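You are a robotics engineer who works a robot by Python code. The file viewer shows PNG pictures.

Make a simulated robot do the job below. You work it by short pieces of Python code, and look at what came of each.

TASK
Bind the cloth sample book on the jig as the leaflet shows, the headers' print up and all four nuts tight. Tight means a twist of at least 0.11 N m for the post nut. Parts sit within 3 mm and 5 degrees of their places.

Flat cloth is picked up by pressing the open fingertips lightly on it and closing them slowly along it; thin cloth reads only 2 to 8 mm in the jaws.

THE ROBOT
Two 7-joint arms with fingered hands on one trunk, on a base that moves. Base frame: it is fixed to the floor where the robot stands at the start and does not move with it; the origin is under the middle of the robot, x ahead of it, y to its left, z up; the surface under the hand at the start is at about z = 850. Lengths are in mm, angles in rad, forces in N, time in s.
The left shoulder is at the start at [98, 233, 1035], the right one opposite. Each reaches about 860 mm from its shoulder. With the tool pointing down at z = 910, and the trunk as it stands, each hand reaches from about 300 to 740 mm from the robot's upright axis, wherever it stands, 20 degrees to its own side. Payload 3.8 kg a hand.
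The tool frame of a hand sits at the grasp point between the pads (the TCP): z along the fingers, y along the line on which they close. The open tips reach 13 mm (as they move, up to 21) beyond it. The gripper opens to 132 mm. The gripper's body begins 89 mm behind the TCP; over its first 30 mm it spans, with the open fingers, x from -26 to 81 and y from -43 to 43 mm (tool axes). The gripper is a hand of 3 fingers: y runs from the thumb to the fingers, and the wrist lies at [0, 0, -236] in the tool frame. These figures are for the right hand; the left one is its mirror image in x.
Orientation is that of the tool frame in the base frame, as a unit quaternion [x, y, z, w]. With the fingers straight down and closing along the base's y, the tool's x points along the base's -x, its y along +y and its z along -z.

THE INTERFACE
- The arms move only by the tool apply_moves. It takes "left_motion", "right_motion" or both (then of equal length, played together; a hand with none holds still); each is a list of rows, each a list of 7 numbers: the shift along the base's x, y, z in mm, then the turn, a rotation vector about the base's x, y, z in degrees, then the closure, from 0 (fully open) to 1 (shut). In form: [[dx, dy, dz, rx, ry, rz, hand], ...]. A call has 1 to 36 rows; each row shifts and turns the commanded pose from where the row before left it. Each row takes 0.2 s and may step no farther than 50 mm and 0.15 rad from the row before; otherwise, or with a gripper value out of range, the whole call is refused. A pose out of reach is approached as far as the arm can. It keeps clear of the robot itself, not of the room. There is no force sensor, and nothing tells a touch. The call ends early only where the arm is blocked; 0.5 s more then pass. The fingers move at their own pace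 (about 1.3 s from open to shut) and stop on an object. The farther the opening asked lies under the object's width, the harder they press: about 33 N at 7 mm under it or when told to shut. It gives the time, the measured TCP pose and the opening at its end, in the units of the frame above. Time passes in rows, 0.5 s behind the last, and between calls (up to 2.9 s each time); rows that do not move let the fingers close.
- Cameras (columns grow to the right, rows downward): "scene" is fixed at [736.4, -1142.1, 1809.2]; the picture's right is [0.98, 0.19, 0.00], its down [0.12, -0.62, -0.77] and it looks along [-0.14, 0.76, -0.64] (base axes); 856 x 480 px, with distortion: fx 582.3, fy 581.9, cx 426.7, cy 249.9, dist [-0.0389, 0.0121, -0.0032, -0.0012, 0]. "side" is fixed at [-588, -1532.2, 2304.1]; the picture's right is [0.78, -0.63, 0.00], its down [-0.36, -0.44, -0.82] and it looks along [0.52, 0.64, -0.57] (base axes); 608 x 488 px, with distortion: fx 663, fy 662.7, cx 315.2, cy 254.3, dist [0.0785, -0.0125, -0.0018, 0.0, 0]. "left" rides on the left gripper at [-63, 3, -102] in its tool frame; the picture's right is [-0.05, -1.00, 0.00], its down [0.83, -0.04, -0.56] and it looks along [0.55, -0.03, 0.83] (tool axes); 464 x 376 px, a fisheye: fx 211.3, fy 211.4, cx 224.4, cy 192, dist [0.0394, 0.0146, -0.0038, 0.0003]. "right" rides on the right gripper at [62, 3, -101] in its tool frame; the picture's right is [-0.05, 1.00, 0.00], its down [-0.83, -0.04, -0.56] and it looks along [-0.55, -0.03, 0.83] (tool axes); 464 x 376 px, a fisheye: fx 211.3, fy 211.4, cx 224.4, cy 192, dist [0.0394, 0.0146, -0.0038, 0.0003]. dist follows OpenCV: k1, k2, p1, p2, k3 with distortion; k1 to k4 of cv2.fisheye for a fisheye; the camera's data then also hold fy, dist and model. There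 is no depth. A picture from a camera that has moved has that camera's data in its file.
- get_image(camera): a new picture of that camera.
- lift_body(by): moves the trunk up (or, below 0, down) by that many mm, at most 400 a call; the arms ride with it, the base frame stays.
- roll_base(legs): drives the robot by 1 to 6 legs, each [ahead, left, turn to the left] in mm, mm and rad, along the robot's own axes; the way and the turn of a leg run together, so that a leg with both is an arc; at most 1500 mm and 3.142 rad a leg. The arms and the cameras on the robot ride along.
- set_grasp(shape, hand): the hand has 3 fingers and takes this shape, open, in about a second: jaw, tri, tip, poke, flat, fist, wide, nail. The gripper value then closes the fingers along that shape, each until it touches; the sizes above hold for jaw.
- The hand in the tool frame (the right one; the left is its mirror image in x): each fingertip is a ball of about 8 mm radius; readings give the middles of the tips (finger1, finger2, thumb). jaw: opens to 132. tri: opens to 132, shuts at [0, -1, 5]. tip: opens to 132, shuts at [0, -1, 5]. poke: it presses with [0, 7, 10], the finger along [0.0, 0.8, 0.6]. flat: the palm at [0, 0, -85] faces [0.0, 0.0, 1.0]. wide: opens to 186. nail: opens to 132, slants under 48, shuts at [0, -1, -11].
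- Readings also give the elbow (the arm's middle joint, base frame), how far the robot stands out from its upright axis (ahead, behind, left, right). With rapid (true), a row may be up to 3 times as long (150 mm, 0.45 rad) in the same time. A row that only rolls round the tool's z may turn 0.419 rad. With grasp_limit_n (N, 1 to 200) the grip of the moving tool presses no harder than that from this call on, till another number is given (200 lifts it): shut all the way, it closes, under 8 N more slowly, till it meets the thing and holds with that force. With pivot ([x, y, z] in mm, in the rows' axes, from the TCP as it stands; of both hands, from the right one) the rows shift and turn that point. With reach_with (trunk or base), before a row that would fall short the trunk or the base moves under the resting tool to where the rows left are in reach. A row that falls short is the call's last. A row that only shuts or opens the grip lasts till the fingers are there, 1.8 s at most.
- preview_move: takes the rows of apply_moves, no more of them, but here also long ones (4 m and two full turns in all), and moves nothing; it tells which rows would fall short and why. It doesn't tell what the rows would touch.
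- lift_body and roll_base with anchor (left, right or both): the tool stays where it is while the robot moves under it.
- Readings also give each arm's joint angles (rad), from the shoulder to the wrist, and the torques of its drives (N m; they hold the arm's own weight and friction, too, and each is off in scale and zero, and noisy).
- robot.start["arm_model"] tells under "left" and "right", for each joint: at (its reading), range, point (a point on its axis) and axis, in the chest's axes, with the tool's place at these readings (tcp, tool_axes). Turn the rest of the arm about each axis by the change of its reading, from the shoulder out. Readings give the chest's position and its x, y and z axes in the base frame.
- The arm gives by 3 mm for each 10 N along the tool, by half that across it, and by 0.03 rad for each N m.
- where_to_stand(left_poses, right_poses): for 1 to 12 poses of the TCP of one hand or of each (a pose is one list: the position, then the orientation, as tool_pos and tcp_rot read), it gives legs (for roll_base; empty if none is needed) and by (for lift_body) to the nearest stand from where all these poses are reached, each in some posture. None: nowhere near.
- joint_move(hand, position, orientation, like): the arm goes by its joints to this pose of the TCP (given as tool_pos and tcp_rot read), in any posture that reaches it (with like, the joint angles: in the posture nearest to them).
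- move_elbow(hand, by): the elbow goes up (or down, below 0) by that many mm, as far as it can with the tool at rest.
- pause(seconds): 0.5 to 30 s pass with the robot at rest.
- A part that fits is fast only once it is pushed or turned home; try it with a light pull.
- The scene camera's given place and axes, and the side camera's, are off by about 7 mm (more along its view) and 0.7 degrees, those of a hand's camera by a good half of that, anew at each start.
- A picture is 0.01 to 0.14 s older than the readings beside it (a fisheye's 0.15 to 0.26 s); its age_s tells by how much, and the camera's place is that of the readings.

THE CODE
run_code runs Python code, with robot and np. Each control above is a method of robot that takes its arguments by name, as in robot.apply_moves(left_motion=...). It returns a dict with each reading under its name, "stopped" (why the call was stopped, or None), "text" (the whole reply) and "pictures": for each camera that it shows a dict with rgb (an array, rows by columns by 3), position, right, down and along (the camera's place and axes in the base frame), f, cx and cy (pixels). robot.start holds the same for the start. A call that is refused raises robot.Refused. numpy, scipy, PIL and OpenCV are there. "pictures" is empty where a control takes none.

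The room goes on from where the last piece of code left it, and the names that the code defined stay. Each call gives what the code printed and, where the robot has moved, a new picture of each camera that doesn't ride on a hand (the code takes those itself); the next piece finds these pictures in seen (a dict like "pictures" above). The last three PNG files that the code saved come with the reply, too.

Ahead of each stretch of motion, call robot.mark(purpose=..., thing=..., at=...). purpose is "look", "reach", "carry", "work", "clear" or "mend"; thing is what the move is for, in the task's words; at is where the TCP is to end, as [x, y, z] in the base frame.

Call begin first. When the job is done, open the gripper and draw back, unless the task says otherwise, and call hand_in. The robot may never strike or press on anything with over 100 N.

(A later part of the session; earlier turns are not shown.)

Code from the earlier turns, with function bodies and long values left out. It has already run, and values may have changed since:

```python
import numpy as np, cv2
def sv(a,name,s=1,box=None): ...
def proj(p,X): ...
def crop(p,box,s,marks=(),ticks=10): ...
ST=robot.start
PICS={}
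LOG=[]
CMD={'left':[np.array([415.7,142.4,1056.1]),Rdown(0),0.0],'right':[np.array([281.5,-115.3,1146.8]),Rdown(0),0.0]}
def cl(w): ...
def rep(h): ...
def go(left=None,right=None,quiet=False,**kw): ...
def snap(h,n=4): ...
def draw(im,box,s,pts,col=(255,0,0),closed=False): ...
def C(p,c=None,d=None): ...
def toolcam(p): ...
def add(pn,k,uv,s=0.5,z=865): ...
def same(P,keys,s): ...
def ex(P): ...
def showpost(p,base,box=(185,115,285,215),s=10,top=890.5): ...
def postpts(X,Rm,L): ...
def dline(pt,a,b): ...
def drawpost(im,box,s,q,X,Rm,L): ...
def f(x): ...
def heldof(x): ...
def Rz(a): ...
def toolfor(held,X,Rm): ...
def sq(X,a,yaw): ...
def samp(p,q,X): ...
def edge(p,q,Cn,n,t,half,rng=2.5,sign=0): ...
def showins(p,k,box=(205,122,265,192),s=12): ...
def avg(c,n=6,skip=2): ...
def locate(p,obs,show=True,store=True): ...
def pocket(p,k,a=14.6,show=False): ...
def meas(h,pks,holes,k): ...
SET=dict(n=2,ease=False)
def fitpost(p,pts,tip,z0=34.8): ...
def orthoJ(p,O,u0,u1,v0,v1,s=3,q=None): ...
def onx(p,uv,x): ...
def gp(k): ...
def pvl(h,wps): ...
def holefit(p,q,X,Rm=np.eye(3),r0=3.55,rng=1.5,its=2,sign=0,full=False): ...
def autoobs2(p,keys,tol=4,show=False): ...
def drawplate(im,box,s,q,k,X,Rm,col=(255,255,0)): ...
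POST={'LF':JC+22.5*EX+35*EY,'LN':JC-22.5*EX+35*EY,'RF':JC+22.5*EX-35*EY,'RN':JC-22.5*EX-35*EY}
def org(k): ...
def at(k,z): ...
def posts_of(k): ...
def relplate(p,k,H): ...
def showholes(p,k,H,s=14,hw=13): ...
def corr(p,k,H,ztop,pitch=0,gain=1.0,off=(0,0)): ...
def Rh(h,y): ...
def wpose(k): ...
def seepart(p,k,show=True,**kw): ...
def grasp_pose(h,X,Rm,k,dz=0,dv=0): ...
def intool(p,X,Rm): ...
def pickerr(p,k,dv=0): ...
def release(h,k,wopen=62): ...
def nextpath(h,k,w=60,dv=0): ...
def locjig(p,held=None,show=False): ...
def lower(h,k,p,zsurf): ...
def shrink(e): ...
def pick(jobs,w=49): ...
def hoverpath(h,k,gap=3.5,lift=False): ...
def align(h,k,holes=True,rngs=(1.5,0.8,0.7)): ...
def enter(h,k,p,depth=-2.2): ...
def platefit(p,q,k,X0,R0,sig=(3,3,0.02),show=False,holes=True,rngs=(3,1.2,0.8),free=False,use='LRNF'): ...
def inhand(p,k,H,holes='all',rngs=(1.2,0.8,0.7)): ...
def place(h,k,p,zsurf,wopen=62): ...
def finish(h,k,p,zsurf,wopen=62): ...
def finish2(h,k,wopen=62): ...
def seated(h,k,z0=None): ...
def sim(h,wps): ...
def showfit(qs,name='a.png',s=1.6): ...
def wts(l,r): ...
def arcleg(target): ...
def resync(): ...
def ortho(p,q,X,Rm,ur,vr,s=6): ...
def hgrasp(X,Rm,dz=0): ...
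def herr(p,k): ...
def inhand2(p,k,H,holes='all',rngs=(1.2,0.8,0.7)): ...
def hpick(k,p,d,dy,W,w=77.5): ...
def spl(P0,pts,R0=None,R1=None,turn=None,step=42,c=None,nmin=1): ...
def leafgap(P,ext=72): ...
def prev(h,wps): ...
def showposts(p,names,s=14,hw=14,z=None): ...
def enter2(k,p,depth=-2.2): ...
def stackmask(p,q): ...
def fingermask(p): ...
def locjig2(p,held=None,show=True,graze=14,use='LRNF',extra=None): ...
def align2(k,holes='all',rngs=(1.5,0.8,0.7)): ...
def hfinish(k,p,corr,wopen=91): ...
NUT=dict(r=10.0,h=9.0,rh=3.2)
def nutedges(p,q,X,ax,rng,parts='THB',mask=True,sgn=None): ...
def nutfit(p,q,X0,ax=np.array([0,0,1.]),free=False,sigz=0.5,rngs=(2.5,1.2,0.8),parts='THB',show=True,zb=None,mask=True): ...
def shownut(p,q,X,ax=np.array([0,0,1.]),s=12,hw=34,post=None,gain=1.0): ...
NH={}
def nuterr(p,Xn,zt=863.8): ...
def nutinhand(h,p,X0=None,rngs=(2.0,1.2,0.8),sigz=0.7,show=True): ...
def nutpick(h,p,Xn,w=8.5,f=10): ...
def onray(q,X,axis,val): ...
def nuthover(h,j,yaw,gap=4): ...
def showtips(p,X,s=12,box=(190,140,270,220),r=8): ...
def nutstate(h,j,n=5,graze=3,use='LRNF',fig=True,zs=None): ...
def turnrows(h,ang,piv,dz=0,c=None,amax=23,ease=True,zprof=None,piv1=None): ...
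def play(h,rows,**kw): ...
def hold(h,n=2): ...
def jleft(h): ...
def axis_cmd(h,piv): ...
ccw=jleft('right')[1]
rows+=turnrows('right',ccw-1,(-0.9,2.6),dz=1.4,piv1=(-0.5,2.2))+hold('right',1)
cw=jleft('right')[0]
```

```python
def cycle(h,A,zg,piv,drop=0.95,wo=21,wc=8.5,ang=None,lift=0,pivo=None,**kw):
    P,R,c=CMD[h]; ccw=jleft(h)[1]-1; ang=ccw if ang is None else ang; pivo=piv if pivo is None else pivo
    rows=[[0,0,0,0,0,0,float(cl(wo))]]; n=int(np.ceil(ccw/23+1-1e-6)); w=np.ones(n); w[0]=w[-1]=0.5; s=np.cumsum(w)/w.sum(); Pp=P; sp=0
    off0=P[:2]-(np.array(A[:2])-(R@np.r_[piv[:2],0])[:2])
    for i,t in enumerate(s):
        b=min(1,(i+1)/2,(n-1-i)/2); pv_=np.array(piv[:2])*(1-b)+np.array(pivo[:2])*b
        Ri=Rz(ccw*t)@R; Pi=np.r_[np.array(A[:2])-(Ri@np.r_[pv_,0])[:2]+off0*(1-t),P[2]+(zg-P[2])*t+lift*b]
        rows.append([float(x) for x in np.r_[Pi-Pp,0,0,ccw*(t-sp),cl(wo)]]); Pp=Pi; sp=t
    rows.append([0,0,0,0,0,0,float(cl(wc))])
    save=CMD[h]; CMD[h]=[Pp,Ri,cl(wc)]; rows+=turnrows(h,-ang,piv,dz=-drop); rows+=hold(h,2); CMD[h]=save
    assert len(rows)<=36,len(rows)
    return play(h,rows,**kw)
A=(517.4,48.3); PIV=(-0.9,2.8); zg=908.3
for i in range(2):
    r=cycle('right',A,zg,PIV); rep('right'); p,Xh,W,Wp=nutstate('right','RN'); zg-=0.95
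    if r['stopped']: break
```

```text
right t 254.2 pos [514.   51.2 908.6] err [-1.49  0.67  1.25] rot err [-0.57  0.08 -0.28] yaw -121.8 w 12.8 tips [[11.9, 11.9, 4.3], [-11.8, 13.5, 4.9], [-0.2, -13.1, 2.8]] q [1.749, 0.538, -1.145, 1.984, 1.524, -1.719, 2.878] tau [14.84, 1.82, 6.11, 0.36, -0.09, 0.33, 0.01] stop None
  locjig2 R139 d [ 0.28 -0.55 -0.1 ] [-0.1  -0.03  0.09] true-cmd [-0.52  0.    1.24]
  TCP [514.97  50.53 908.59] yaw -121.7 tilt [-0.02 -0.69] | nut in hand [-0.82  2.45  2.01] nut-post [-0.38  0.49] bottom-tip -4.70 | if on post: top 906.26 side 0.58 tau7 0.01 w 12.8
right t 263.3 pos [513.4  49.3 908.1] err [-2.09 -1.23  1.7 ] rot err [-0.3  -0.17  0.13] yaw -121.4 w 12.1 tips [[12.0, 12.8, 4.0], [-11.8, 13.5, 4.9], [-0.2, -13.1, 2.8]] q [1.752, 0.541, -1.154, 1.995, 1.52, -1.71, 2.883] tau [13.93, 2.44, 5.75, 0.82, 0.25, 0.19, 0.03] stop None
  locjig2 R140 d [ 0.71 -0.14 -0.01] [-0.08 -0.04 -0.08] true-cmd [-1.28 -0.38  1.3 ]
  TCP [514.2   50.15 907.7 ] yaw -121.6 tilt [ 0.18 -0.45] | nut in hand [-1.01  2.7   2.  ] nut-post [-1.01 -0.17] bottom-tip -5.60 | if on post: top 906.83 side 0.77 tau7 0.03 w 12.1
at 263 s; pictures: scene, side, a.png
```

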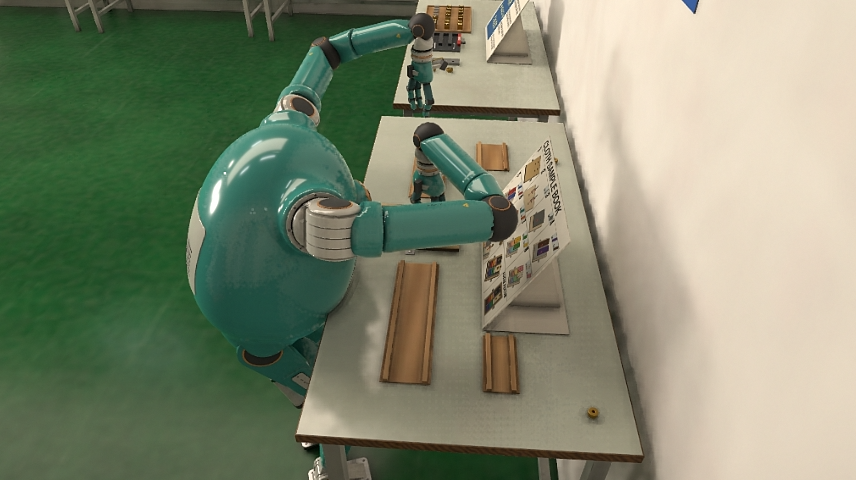

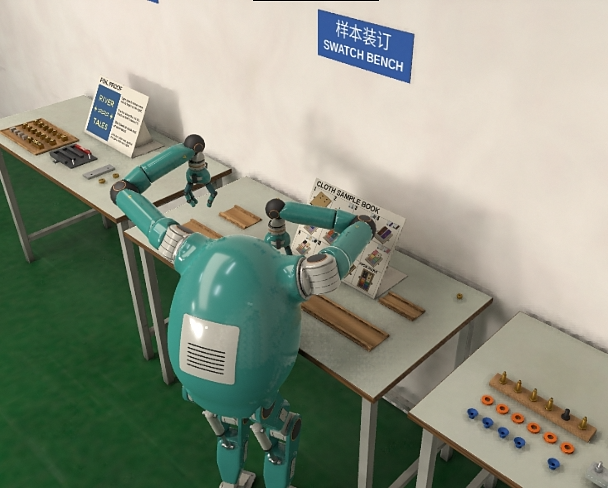

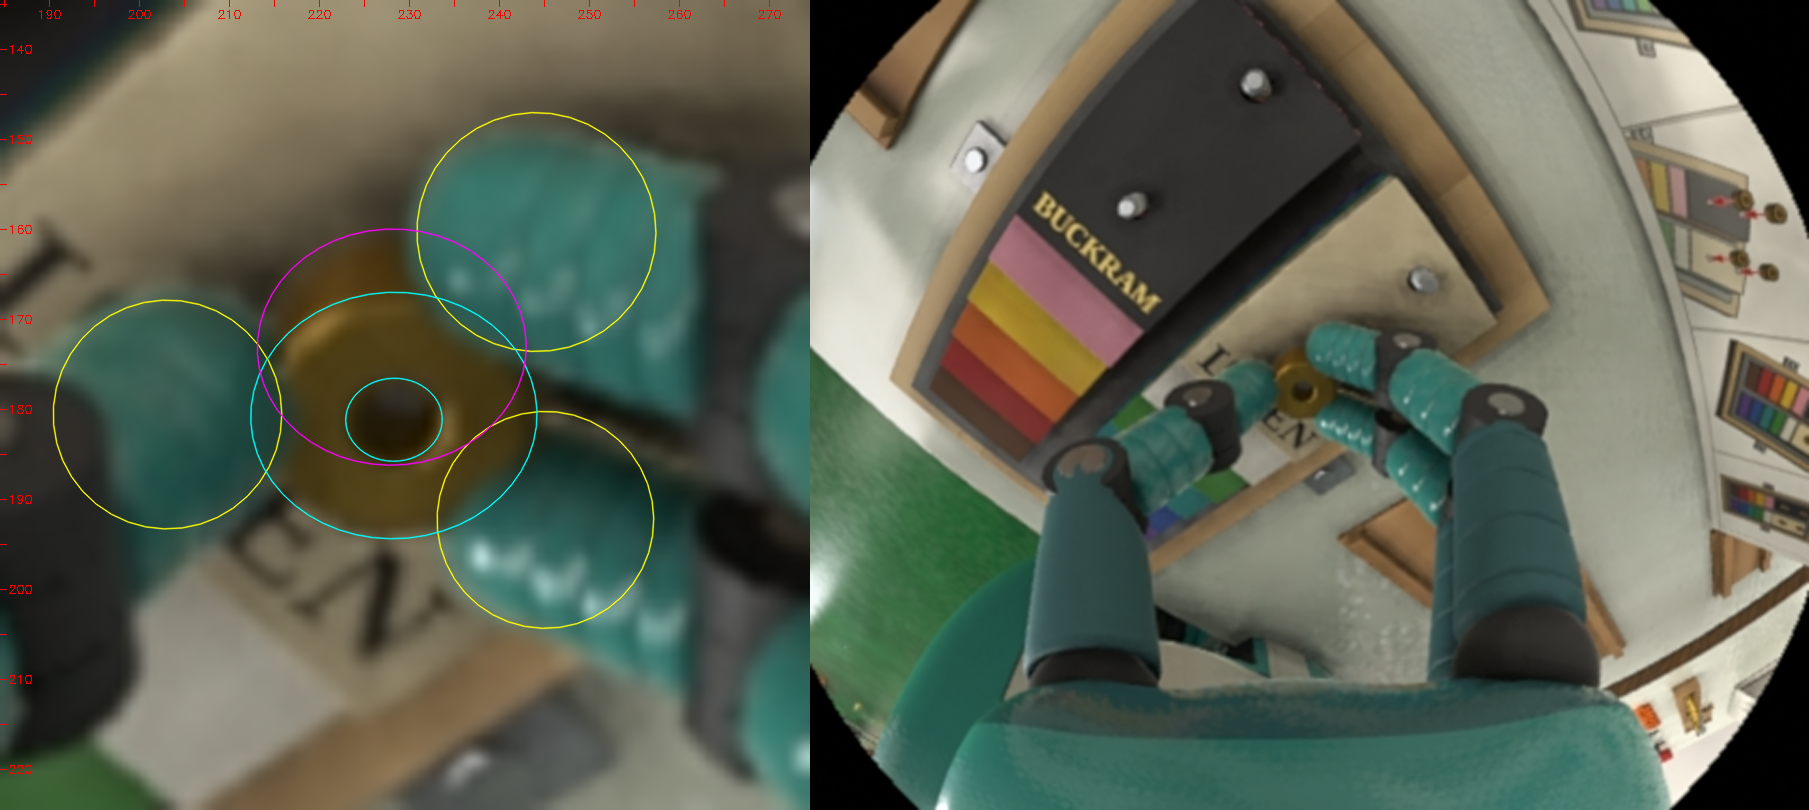

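```python
def tipview(p,Xh,ds=(0,2,4,6),s=30,hw=9,name='b.png'):
    q=toolcam(p); c=proj(q,Xh)[0].round().astype(int); box=(c[0]-hw,c[1]-hw-1,c[0]+hw,c[1]+hw-1)
    g=p['rgb'][box[1]:box[3],box[0]:box[2]].astype(float); pp=dict(p); pp['rgb']=np.clip(p['rgb']*(220/g.max()),0,255).astype(np.uint8)
    im0=crop(pp,box,s,ticks=5); im=im0.copy(); a=np.linspace(0,2*np.pi,50)[:,None]; N=np.cos(a)*[1,0,0]+np.sin(a)*[0,1,0]
    draw(im,box,s,proj(q,Xh+NUT['rh']*N),(255,255,0))
    for d,col in zip(ds,((255,0,0),(0,255,0),(0,255,255),(255,0,255))): draw(im,box,s,proj(q,Xh+2.0*N+[0,0,d]),col)
    b=pp['rgb'][:,:,2]; pb=dict(p); pb['rgb']=np.repeat(np.clip(b.astype(float)*(240/b[box[1]:box[3],box[0]:box[2]].max()),0,255).astype(np.uint8)[:,:,None],3,2)
    o=np.hstack([im0,im,crop(pb,box,s,ticks=5)])
    if name: sv(o,name)
    return o
p=snap('right',12); Xh=nutfit(p,toolcam(p),NH['right'],ax=np.array([0,0,-1.]),sigz=0.05,mask=False,parts='H')
o1=tipview(p,Xh,name=None); pp=PICS['R139']; X2=nutfit(pp,toolcam(pp),NH['right'],ax=np.array([0,0,-1.]),sigz=0.05,mask=False,parts='H'); o2=tipview(pp,X2,name=None)
pp=PICS['R137']; X2=nutfit(pp,toolcam(pp),NH['right'],ax=np.array([0,0,-1.]),sigz=0.05,mask=False,parts='H'); o3=tipview(pp,X2,name=None)
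sv(np.vstack([o3,o2,o1]),'a.png',0.8)
```

```text
nut [-1.01  2.7   2.  ]  {'H': (30, -0.12, 0.12)}
nut [-0.82  2.45  2.01]  {'H': (30, -0.26, 0.26)}
nut [-1.64  3.01  2.01]  {'H': (30, -0.26, 0.26)}
at 263 s; pictures: a.png
```

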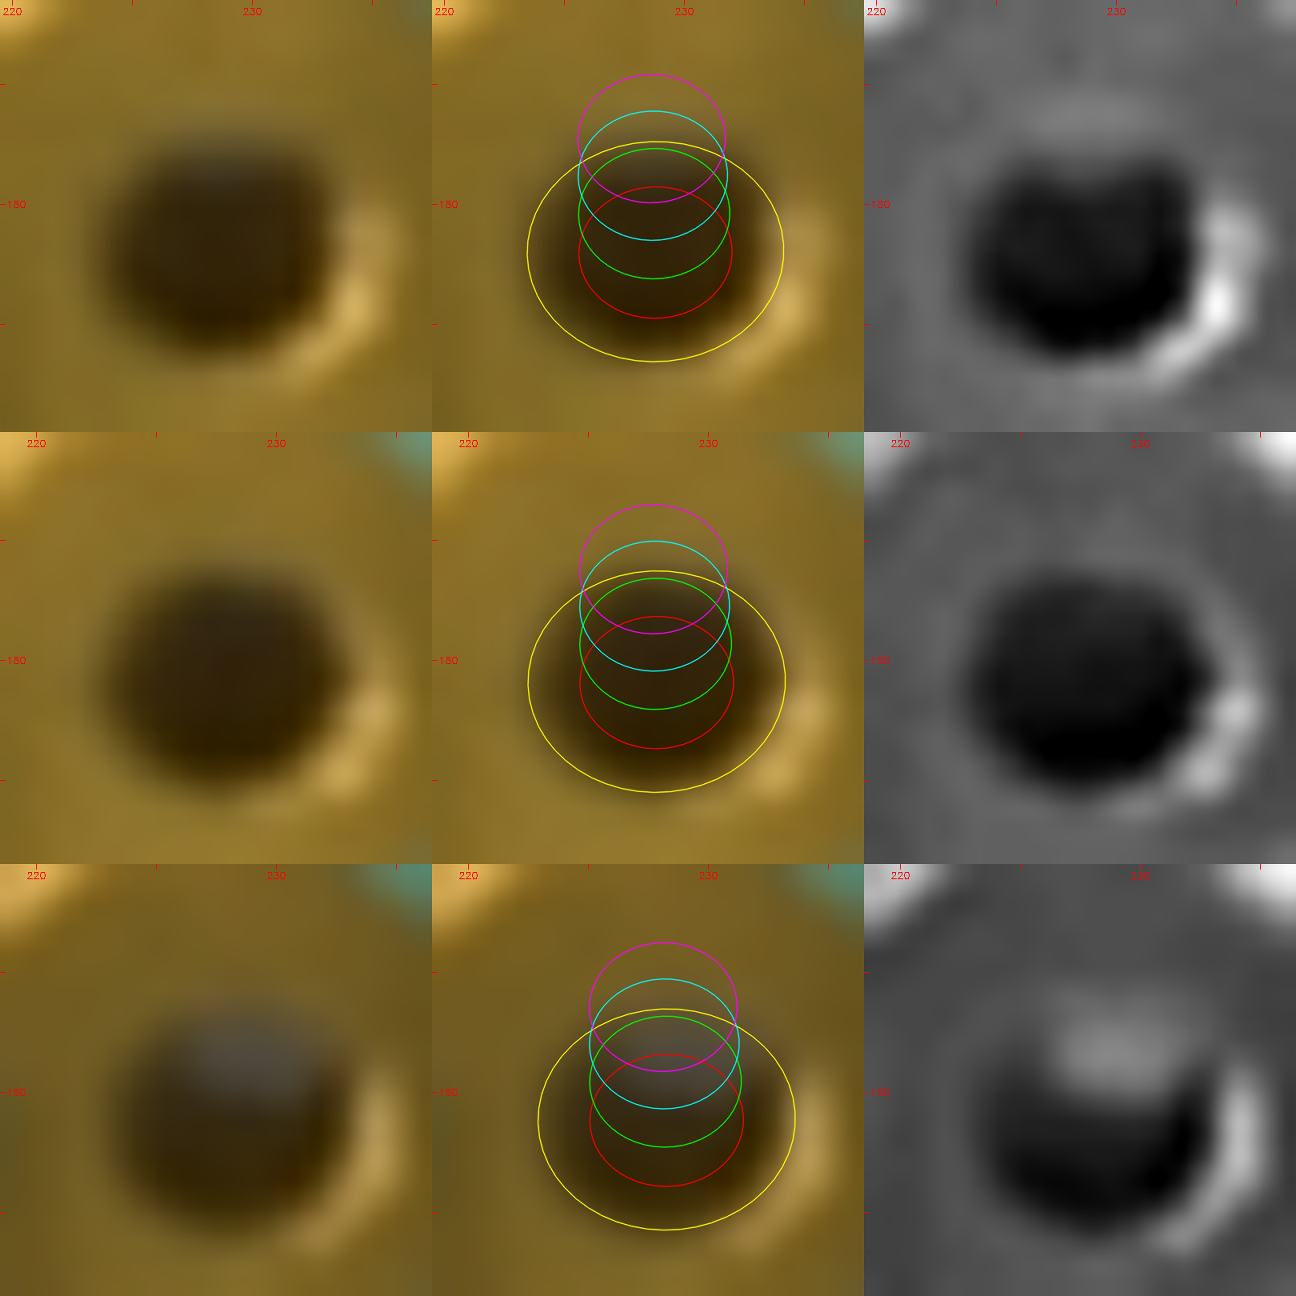

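```python
def after(h,j):
    rep(h); p,Xh,W,Wp=nutstate(h,j,n=8); tipview(p,Xh,s=24); return p,Xh
A=(517.7,48.2)
r=cycle('right',A,905.3,PIV,drop=0.8); p,Xh=after('right','RN')
```

```text
right t 271.8 pos [515.9  51.1 906.4] err [0.11 0.67 1.9 ] rot err [-0.21  0.14 -0.53] yaw -122.1 w 7.0 tips [[11.6, 10.8, 4.7], [-12.3, 12.0, 5.5], [-0.6, -11.0, 4.5]] q [1.733, 0.538, -1.138, 1.991, 1.508, -1.723, 2.885] tau [13.17, 2.89, 4.97, 0.5, -0.03, 0.01, 0.08] stop None
  locjig2 R142 d [-0.58 -0.55  0.25] [-0.07 -0.03  0.04] true-cmd [-1.03  0.32  1.85]
  TCP [514.75  50.75 906.35] yaw -122.1 tilt [-0.05 -0.29] | nut in hand [-1.69  3.3   2.  ] nut-post [-0.34 -0.48] bottom-tip -6.95 | if on post: top 905.33 side 0.04 tau7 0.08 w 7.0
at 272 s; pictures: scene, side, a.png, b.png
```

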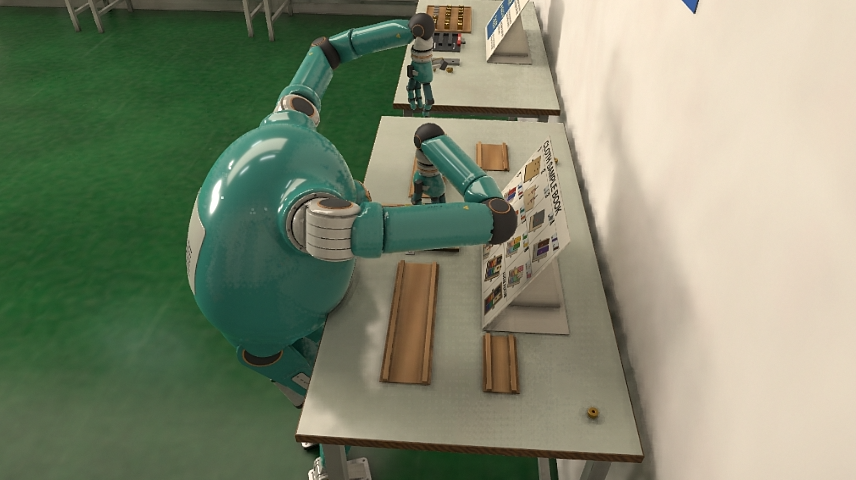

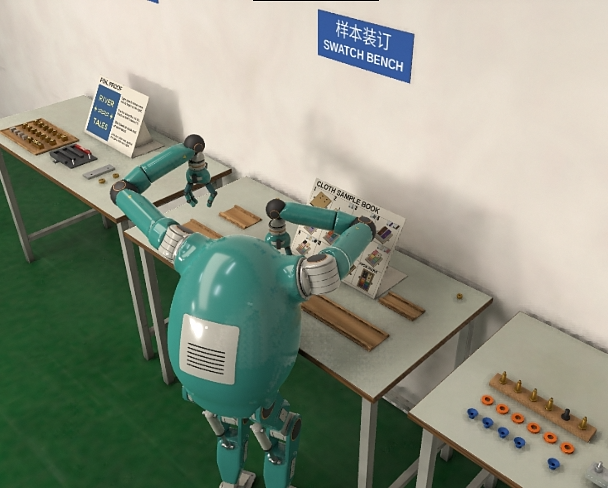

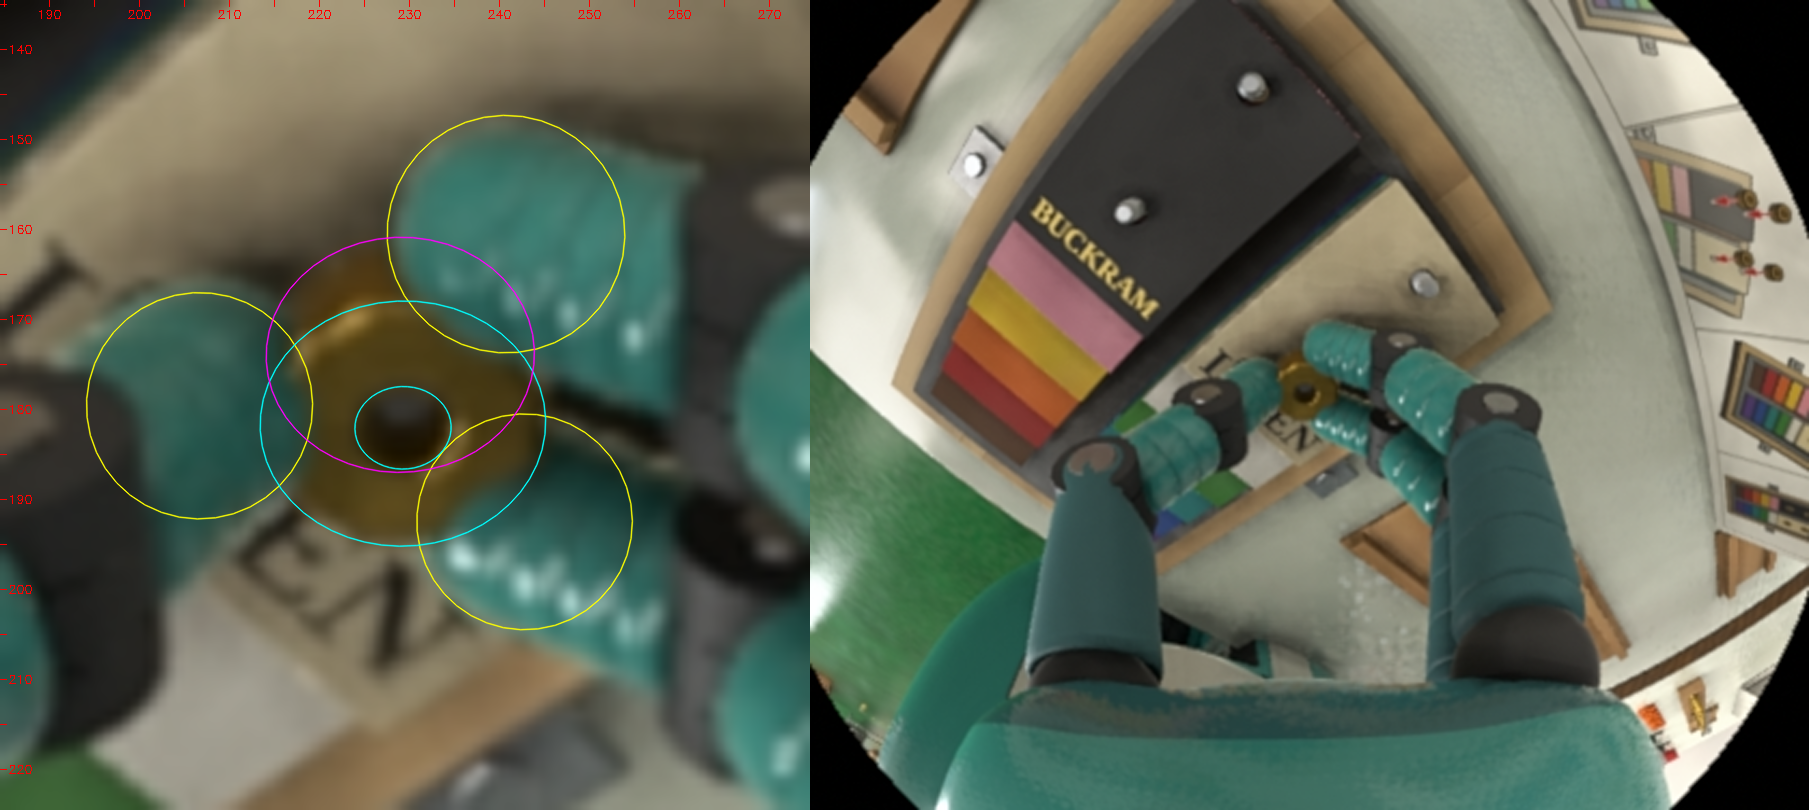

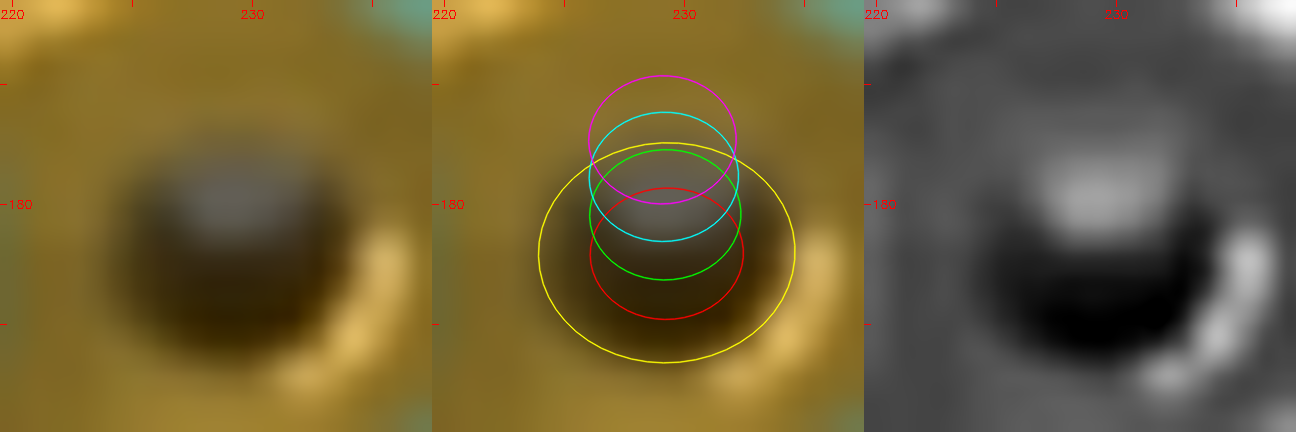

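```python
pl=snap('left',10); c=proj(C(pl),np.r_[POST['RN'][:2],900])[0].round().astype(int); print(c)
c=np.clip(c,40,[424,336]); a=crop(pl,(c[0]-40,c[1]-40,c[0]+40,c[1]+40),10)
b=crop(p,(180,135,280,235),8)
sv(np.hstack([a,b]),'a.png')
for l in LOG[-12:]: print(l['clock'],l['right_grip_width'],l['right_fingertips'],l['right_joint torques'])
```

```text
[399 218]
224.6 14.9 [[11.7, 14.3, 4.1], [-11.8, 13.6, 3.7], [-0.3, -12.8, 2.8]] [2.18, 9.0, 4.23, -2.29, 0.03, -0.16, -0.01]
229.0 13.6 [[11.6, 13.6, 3.8], [-11.7, 12.9, 3.8], [-0.3, -12.8, 2.8]] [13.94, 3.22, 6.37, 0.66, -0.02, -0.01, 0.07]
230.5 13.6 [[11.6, 13.6, 3.8], [-11.7, 12.9, 3.8], [-0.3, -12.8, 2.8]] [14.6, 3.64, 6.09, 0.32, -0.21, -0.19, 0.05]
231.4 13.6 [[11.6, 13.6, 3.8], [-11.7, 12.9, 3.8], [-0.3, -12.8, 2.8]] [14.41, 2.62, 5.97, 0.14, -0.19, -0.14, 0.04]
234.8 13.7 [[11.6, 13.6, 3.8], [-11.8, 12.8, 3.8], [-0.3, -12.8, 2.8]] [14.66, 2.39, 5.98, 0.54, -0.2, -0.08, 0.09]
239.2 20.0 [[12.4, 18.4, 4.7], [-12.4, 18.3, 5.0], [-0.1, -20.0, 3.7]] [14.46, 2.88, 6.02, -0.09, -0.04, -0.06, 0.09]
240.3 11.5 [[11.9, 13.0, 4.4], [-11.8, 13.5, 4.9], [-0.2, -13.6, 4.2]] [14.49, 2.72, 6.3, 0.23, -0.01, -0.15, 0.04]
243.9 11.3 [[11.9, 13.0, 4.4], [-11.8, 13.5, 4.9], [0.8, -13.1, 2.6]] [14.04, 3.62, 5.97, 0.4, -0.22, -0.18, 0.01]
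245.4 10.5 [[11.9, 13.0, 4.4], [-11.8, 13.5, 4.9], [-0.1, -13.5, 3.6]] [15.92, 2.66, 7.21, 0.66, 0.07, -0.15, 0.08]
254.2 12.8 [[11.9, 11.9, 4.3], [-11.8, 13.5, 4.9], [-0.2, -13.1, 2.8]] [14.84, 1.82, 6.11, 0.36, -0.09, 0.33, 0.01]
263.3 12.1 [[12.0, 12.8, 4.0], [-11.8, 13.5, 4.9], [-0.2, -13.1, 2.8]] [13.93, 2.44, 5.75, 0.82, 0.25, 0.19, 0.03]
271.8 7.0 [[11.6, 10.8, 4.7], [-12.3, 12.0, 5.5], [-0.6, -11.0, 4.5]] [13.17, 2.89, 4.97, 0.5, -0.03, 0.01, 0.08]
at 272 s; pictures: a.png
```

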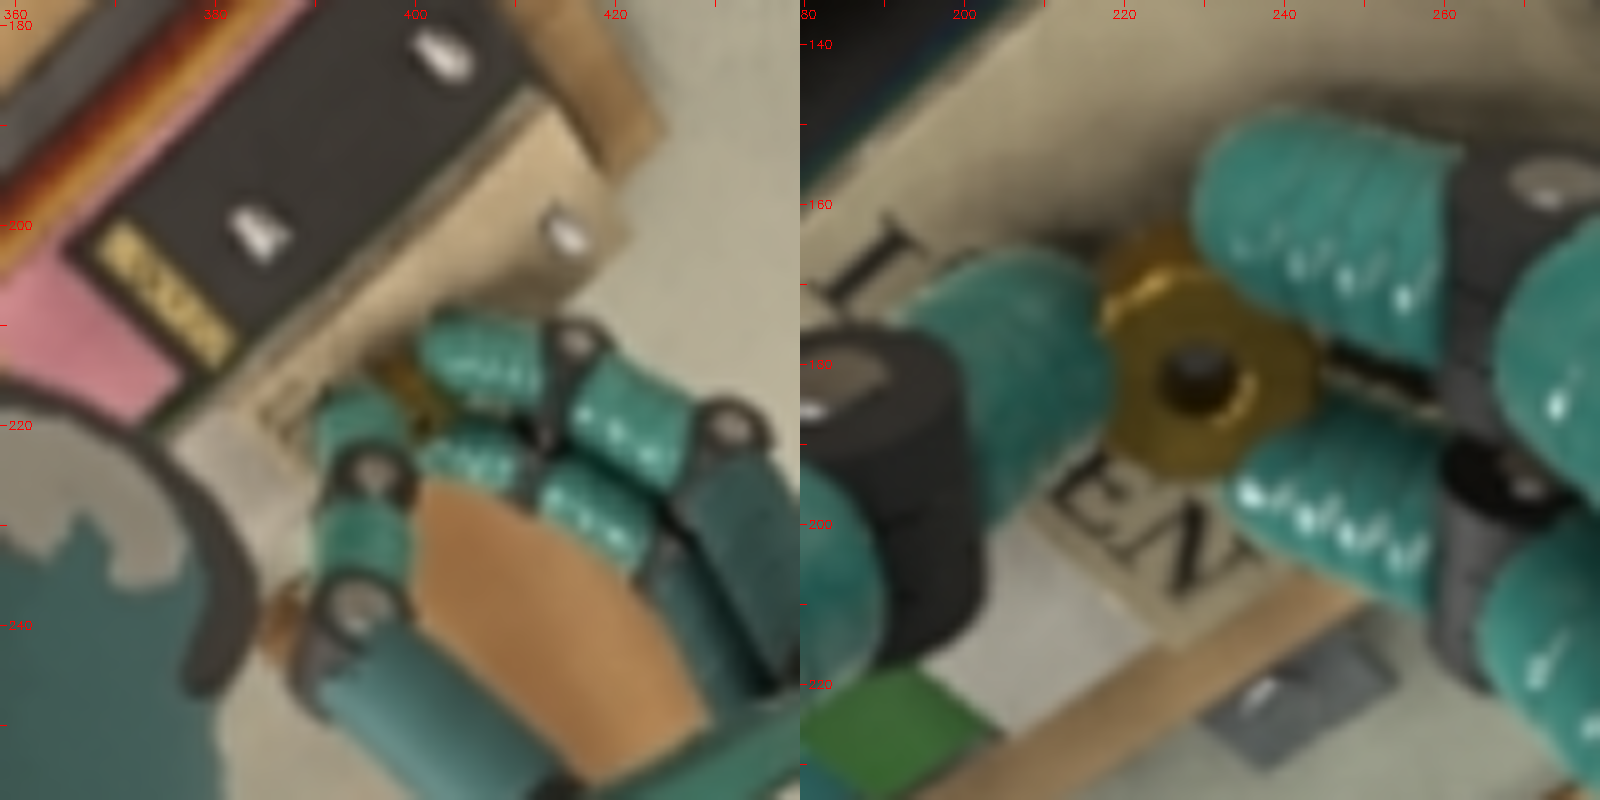

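```python
r=play('right',[[0,0,0,0,0,0,float(cl(21))]]+[[0,0,0,0,0,0,float(cl(21))]]*2); p,Xh=after('right','RN')
Xf=nutfit(p,toolcam(p),Xh,ax=np.array([0,0,-1.]),sigz=5,mask=True); sv(shownut(p,toolcam(p),Xh,[0,0,-1.],hw=40,s=10,post='RN',gain=1.5),'c.png')
```

```text
right t 273.7 pos [514.9  49.3 904.6] err [-0.89 -1.13  0.1 ] rot err [-0.36 -0.07 -0.28] yaw -121.8 w 16.9 tips [[12.3, 14.0, 3.9], [-12.4, 14.4, 4.7], [-0.4, -15.1, 3.6]] q [1.733, 0.538, -1.141, 1.991, 1.506, -1.723, 2.88] tau [14.05, 2.42, 5.72, 0.19, 0.05, -0.01, 0.02] stop None
  locjig2 R144 d [-0.26  0.75  0.35] [-0.09 -0.02  0.03] true-cmd [-0.8  -0.14  0.38]
  TCP [514.99  50.29 904.88] yaw -121.8 tilt [ 0.01 -0.44] | nut in hand [-2.42  2.84  2.  ] nut-post [-0.87 -1.31] bottom-tip -8.41 | if on post: top 905.46 side 0.04 tau7 0.02 w 16.9
nut [-3.29  2.88  3.5 ]  {'T': (30, 0.18, 0.41), 'H': (30, -0.03, 0.11), 'B': (12, -0.6, 0.65)}
at 274 s; pictures: scene, side, a.png, b.png, c.png
```

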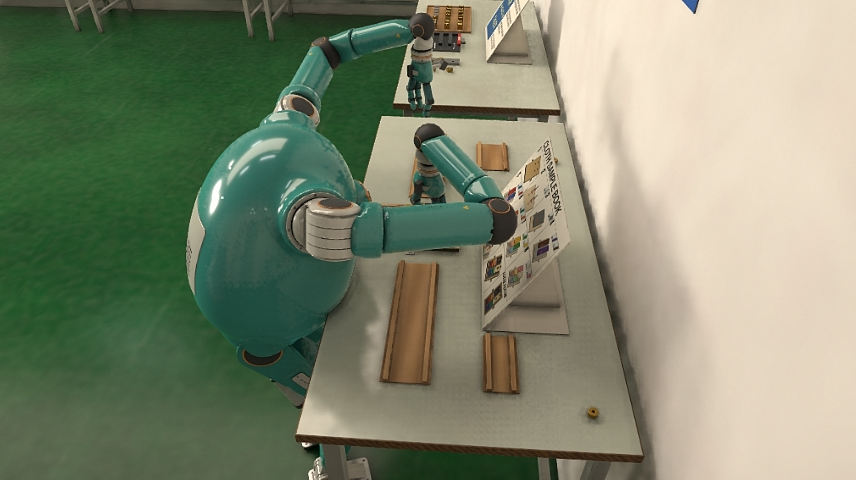

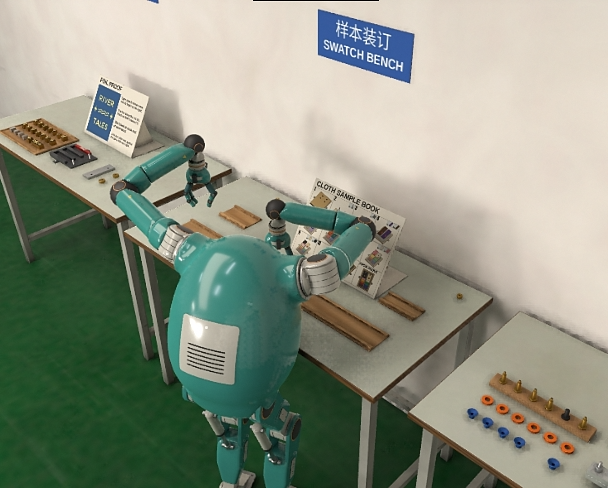

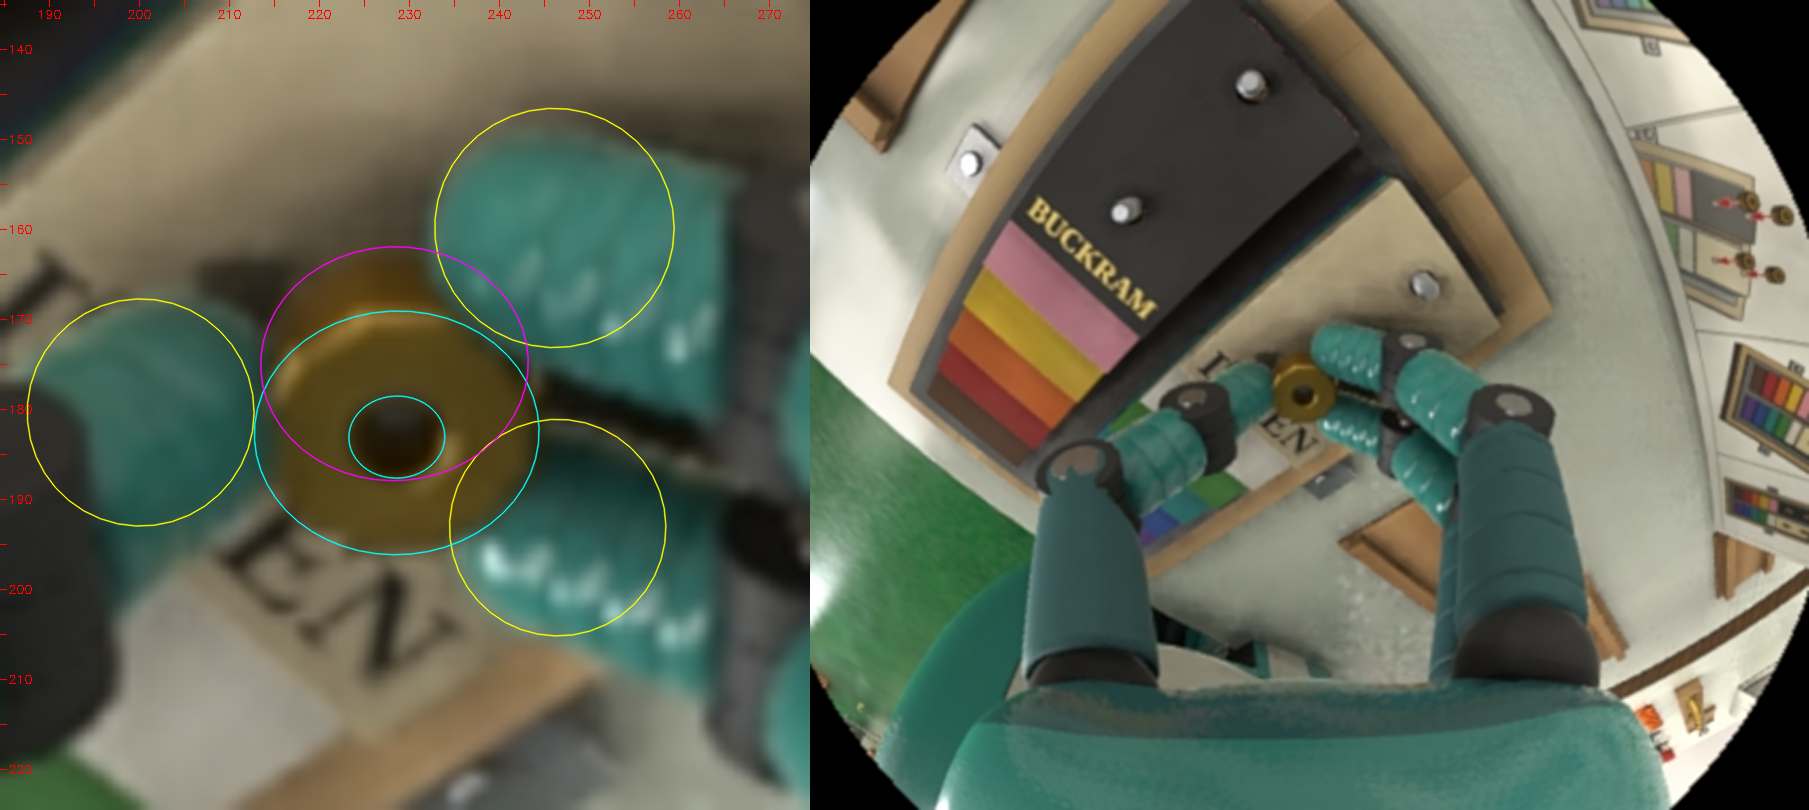

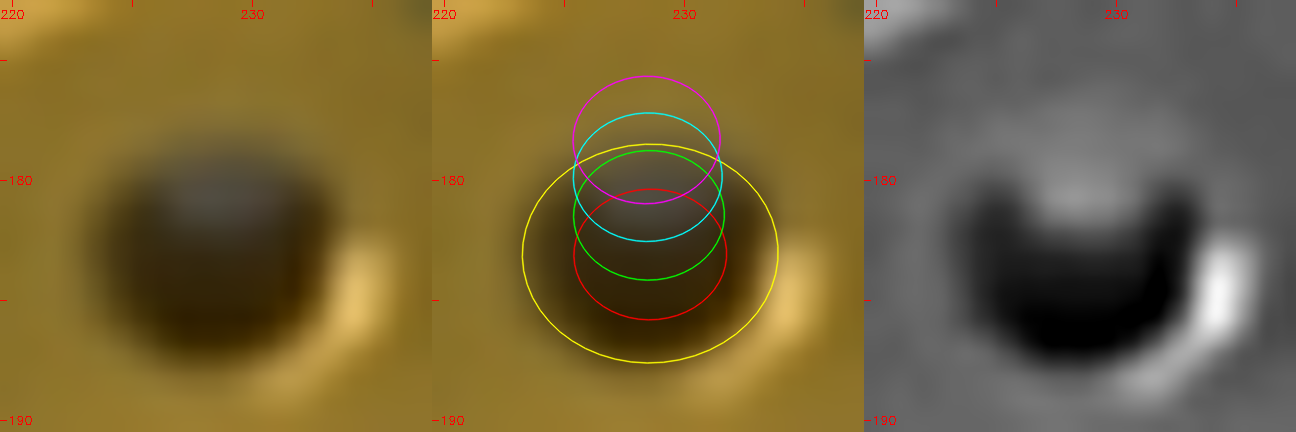

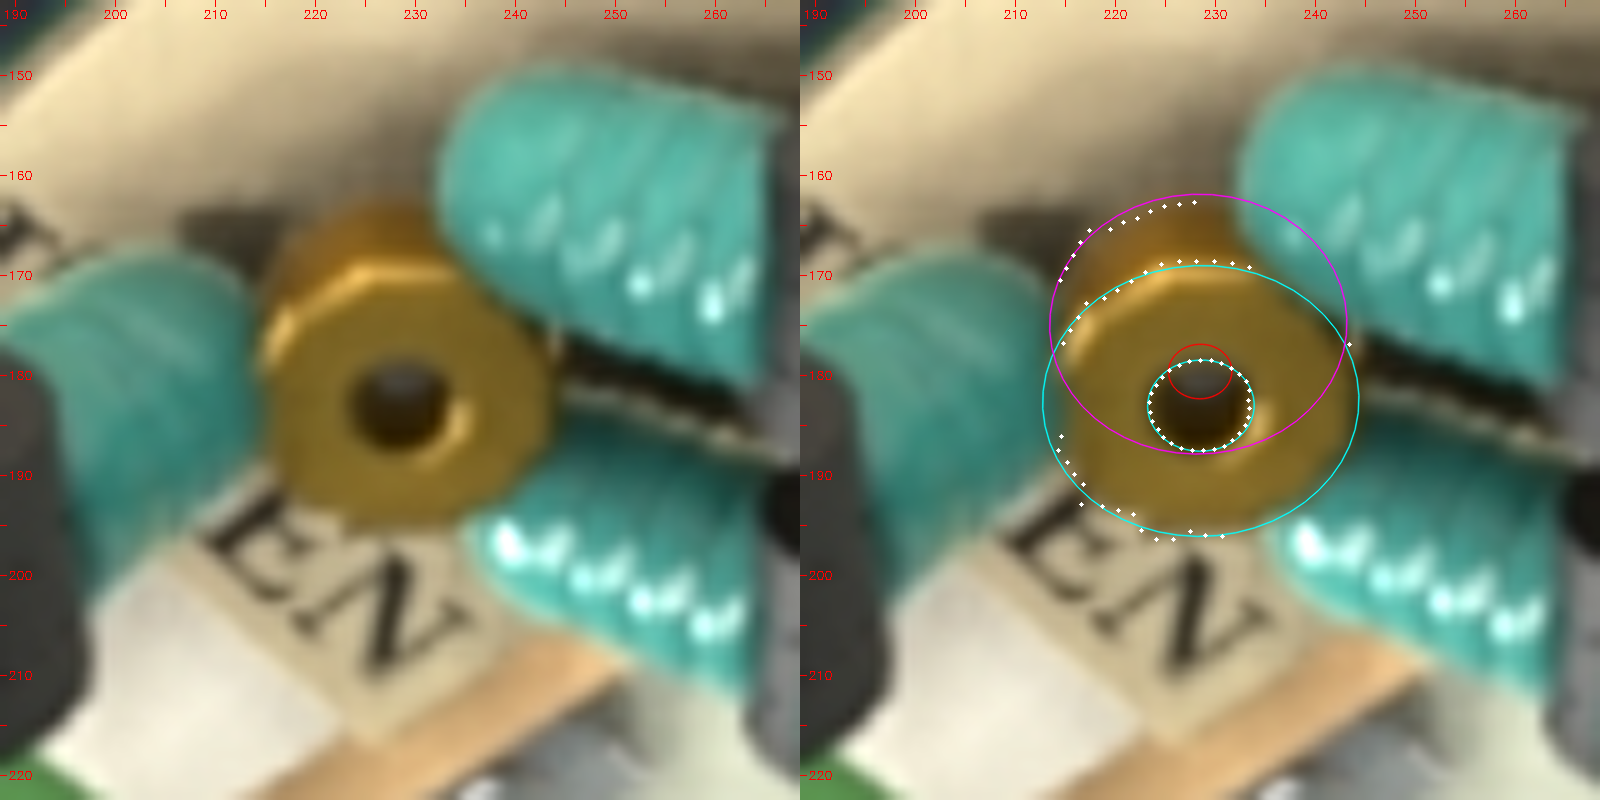

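```python
r=play('right',[[0,0,2.0,0,0,0,float(cl(24))]]); rep('right'); print(r['text'][:60])
p,Xh,W,Wp=nutstate('right','RN')
```

```text
right t 275.1 pos [515.5  48.9 906.5] err [-0.29 -1.53  0.  ] rot err [-0.36 -0.07 -0.28] yaw -121.8 w 24.0 tips [[12.0, 19.1, 4.9], [-12.4, 18.8, 5.0], [0.1, -21.1, 4.1]] q [1.742, 0.541, -1.152, 1.991, 1.513, -1.709, 2.88] tau [13.69, 2.29, 5.34, 0.64, 0.0, -0.05, 0.05] stop None
clock: 275.1
left_tool_pos: [424.3, 403.8, 1039.9]
left_tcp_
  locjig2 R145 d [-0.55  0.46  0.09] [-0.03 -0.05  0.  ] true-cmd [-0.79 -0.16 -0.2 ]
  TCP [515.    50.27 906.3 ] yaw -121.8 tilt [ 0.06 -0.37] | nut in hand [-1.62  2.67  2.  ] nut-post [-0.58 -0.57] bottom-tip -7.00 | if on post: top 905.61 side 0.19 tau7 0.05 w 24.0
at 275 s; pictures: scene, side, a.png
```

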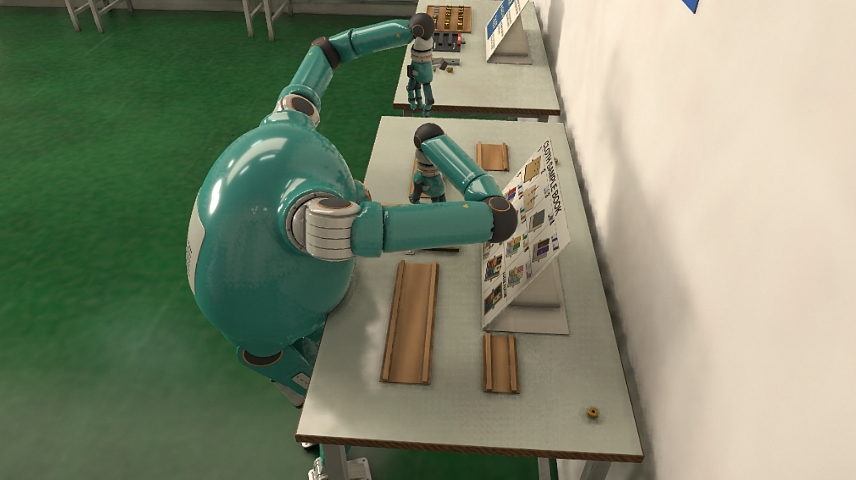

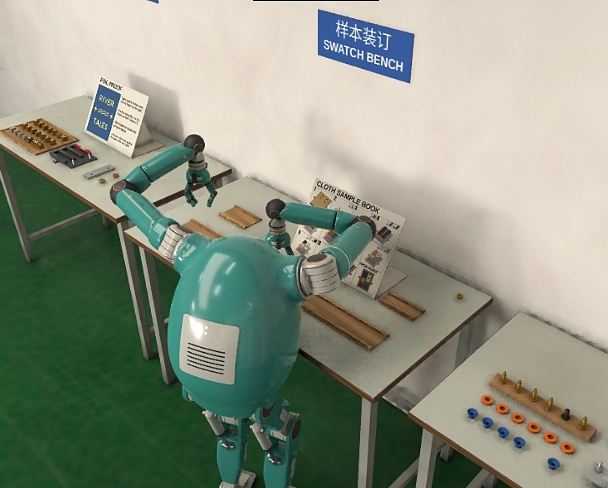

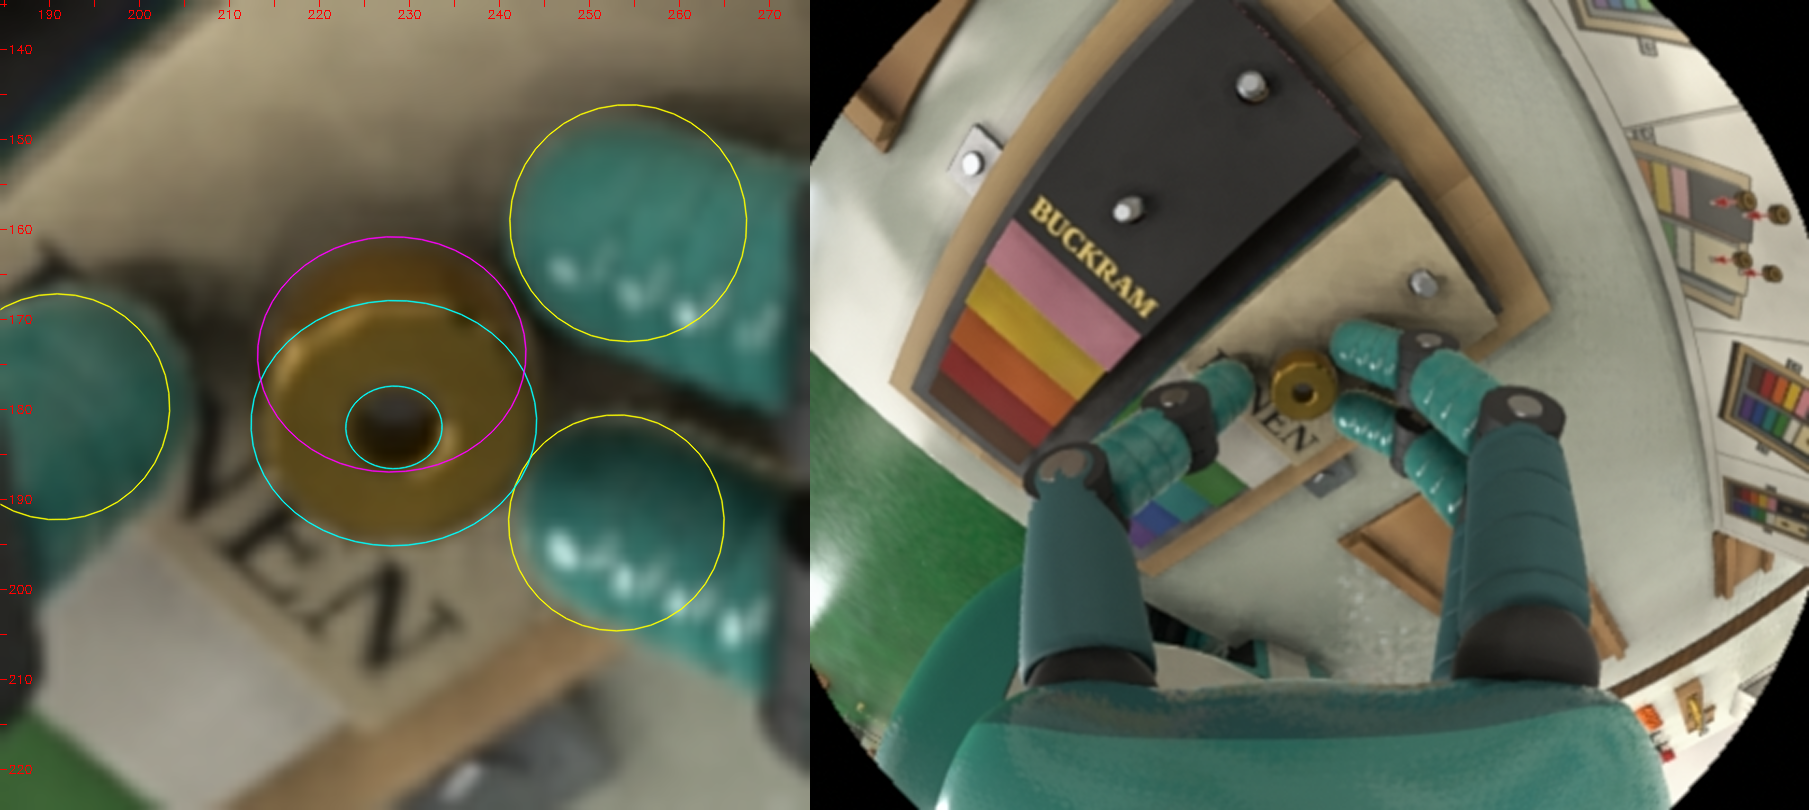

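```python
def stroke(h,A,zg,piv,drop=0.7,wc=8.5,ang=None,lift=0,pivo=None,tail=2,**kw):
    P,R,c=CMD[h]; ccw=jleft(h)[1]-1; ang=ccw if ang is None else ang; pivo=piv if pivo is None else pivo
    rows=[]; n=int(np.ceil(ccw/23+1-1e-6)); w=np.ones(n); w[0]=w[-1]=0.5; s=np.cumsum(w)/w.sum(); Pp=P; sp=0
    off0=P[:2]-(np.array(A[:2])-(R@np.r_[piv[:2],0])[:2])
    for i,t in enumerate(s):
        b=min(1,(i+1)/2,(n-1-i)/2); pv_=np.array(piv[:2])*(1-b)+np.array(pivo[:2])*b; tz=np.clip((i+1-(n-3))/3,0,1)
        Ri=Rz(ccw*t)@R; Pi=np.r_[np.array(A[:2])-(Ri@np.r_[pv_,0])[:2]+off0*(1-t),P[2]+(zg-P[2])*tz+lift*b]
        rows.append([float(x) for x in np.r_[Pi-Pp,0,0,ccw*(t-sp),c]]); Pp=Pi; sp=t
    rows.append([0,0,0,0,0,0,float(cl(wc))])
    save=CMD[h]; CMD[h]=[Pp,Ri,cl(wc)]; rows+=turnrows(h,-ang,piv,dz=-drop); rows+=hold(h,tail); CMD[h]=save
    assert len(rows)<=36,len(rows)
    return play(h,rows,**kw)
def tipw(h):
    t=np.array(ST[h+'_fingertips']); return round(float((t[0,1]+t[1,1])/2-t[2,1]-16),1)
def letgo(h,w=23,dz=1.0):
    r=play(h,[[0,0,0,0,0,0,float(cl(w))],[0,0,float(dz),0,0,0,float(cl(w))]]); print('  opened: t',r['clock'],'tips w',tipw(h),ST[h+'_fingertips']); return r
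r=stroke('right',A,906.3,PIV); p,Xh=after('right','RN'); print('tipw',tipw('right'))
letgo('right'); p,Xh,W,Wp=nutstate('right','RN',fig=False); tipview(p,Xh,s=24,name='c.png')
```

```text
right t 283.0 pos [515.5  49.  906.3] err [-0.29 -1.43  0.7 ] rot err [-0.21  0.14 -0.53] yaw -122.1 w 9.3 tips [[12.4, 11.1, 5.0], [-12.5, 13.3, 4.9], [0.1, -12.5, 4.2]] q [1.74, 0.541, -1.147, 1.99, 1.513, -1.712, 2.885] tau [13.47, 1.95, 4.7, -0.06, -0.2, 0.12, 0.08] stop None
  locjig2 R146 d [-0.57  0.31  0.56] [-0.08  0.01  0.09] true-cmd [-0.78  0.02  0.3 ]
  TCP [515.    50.45 905.9 ] yaw -122.1 tilt [-0.12 -0.32] | nut in hand [-1.77  2.97  2.  ] nut-post [-0.42 -0.67] bottom-tip -7.40 | if on post: top 905.22 side 0.01 tau7 0.08 w 9.3
tipw 8.7
  opened: t 284.7 tips w 12.9 [[11.7, 14.7, 3.4], [-11.9, 14.4, 4.2], [-0.6, -14.3, 1.3]]
  locjig2 R147 d [-0.27  1.02 -0.03] [-0.05 -0.   -0.03] true-cmd [-0.4  -0.34 -0.72]
  TCP [515.39  50.09 905.88] yaw -121.9 tilt [-0.15 -0.35] | nut in hand [-1.86  2.65  2.  ] nut-post [-0.35 -0.94] bottom-tip -7.42 | if on post: top 905.50 side 0.21 tau7 0.01 w 20.7
at 285 s; pictures: scene, side, a.png, b.png, c.png
```

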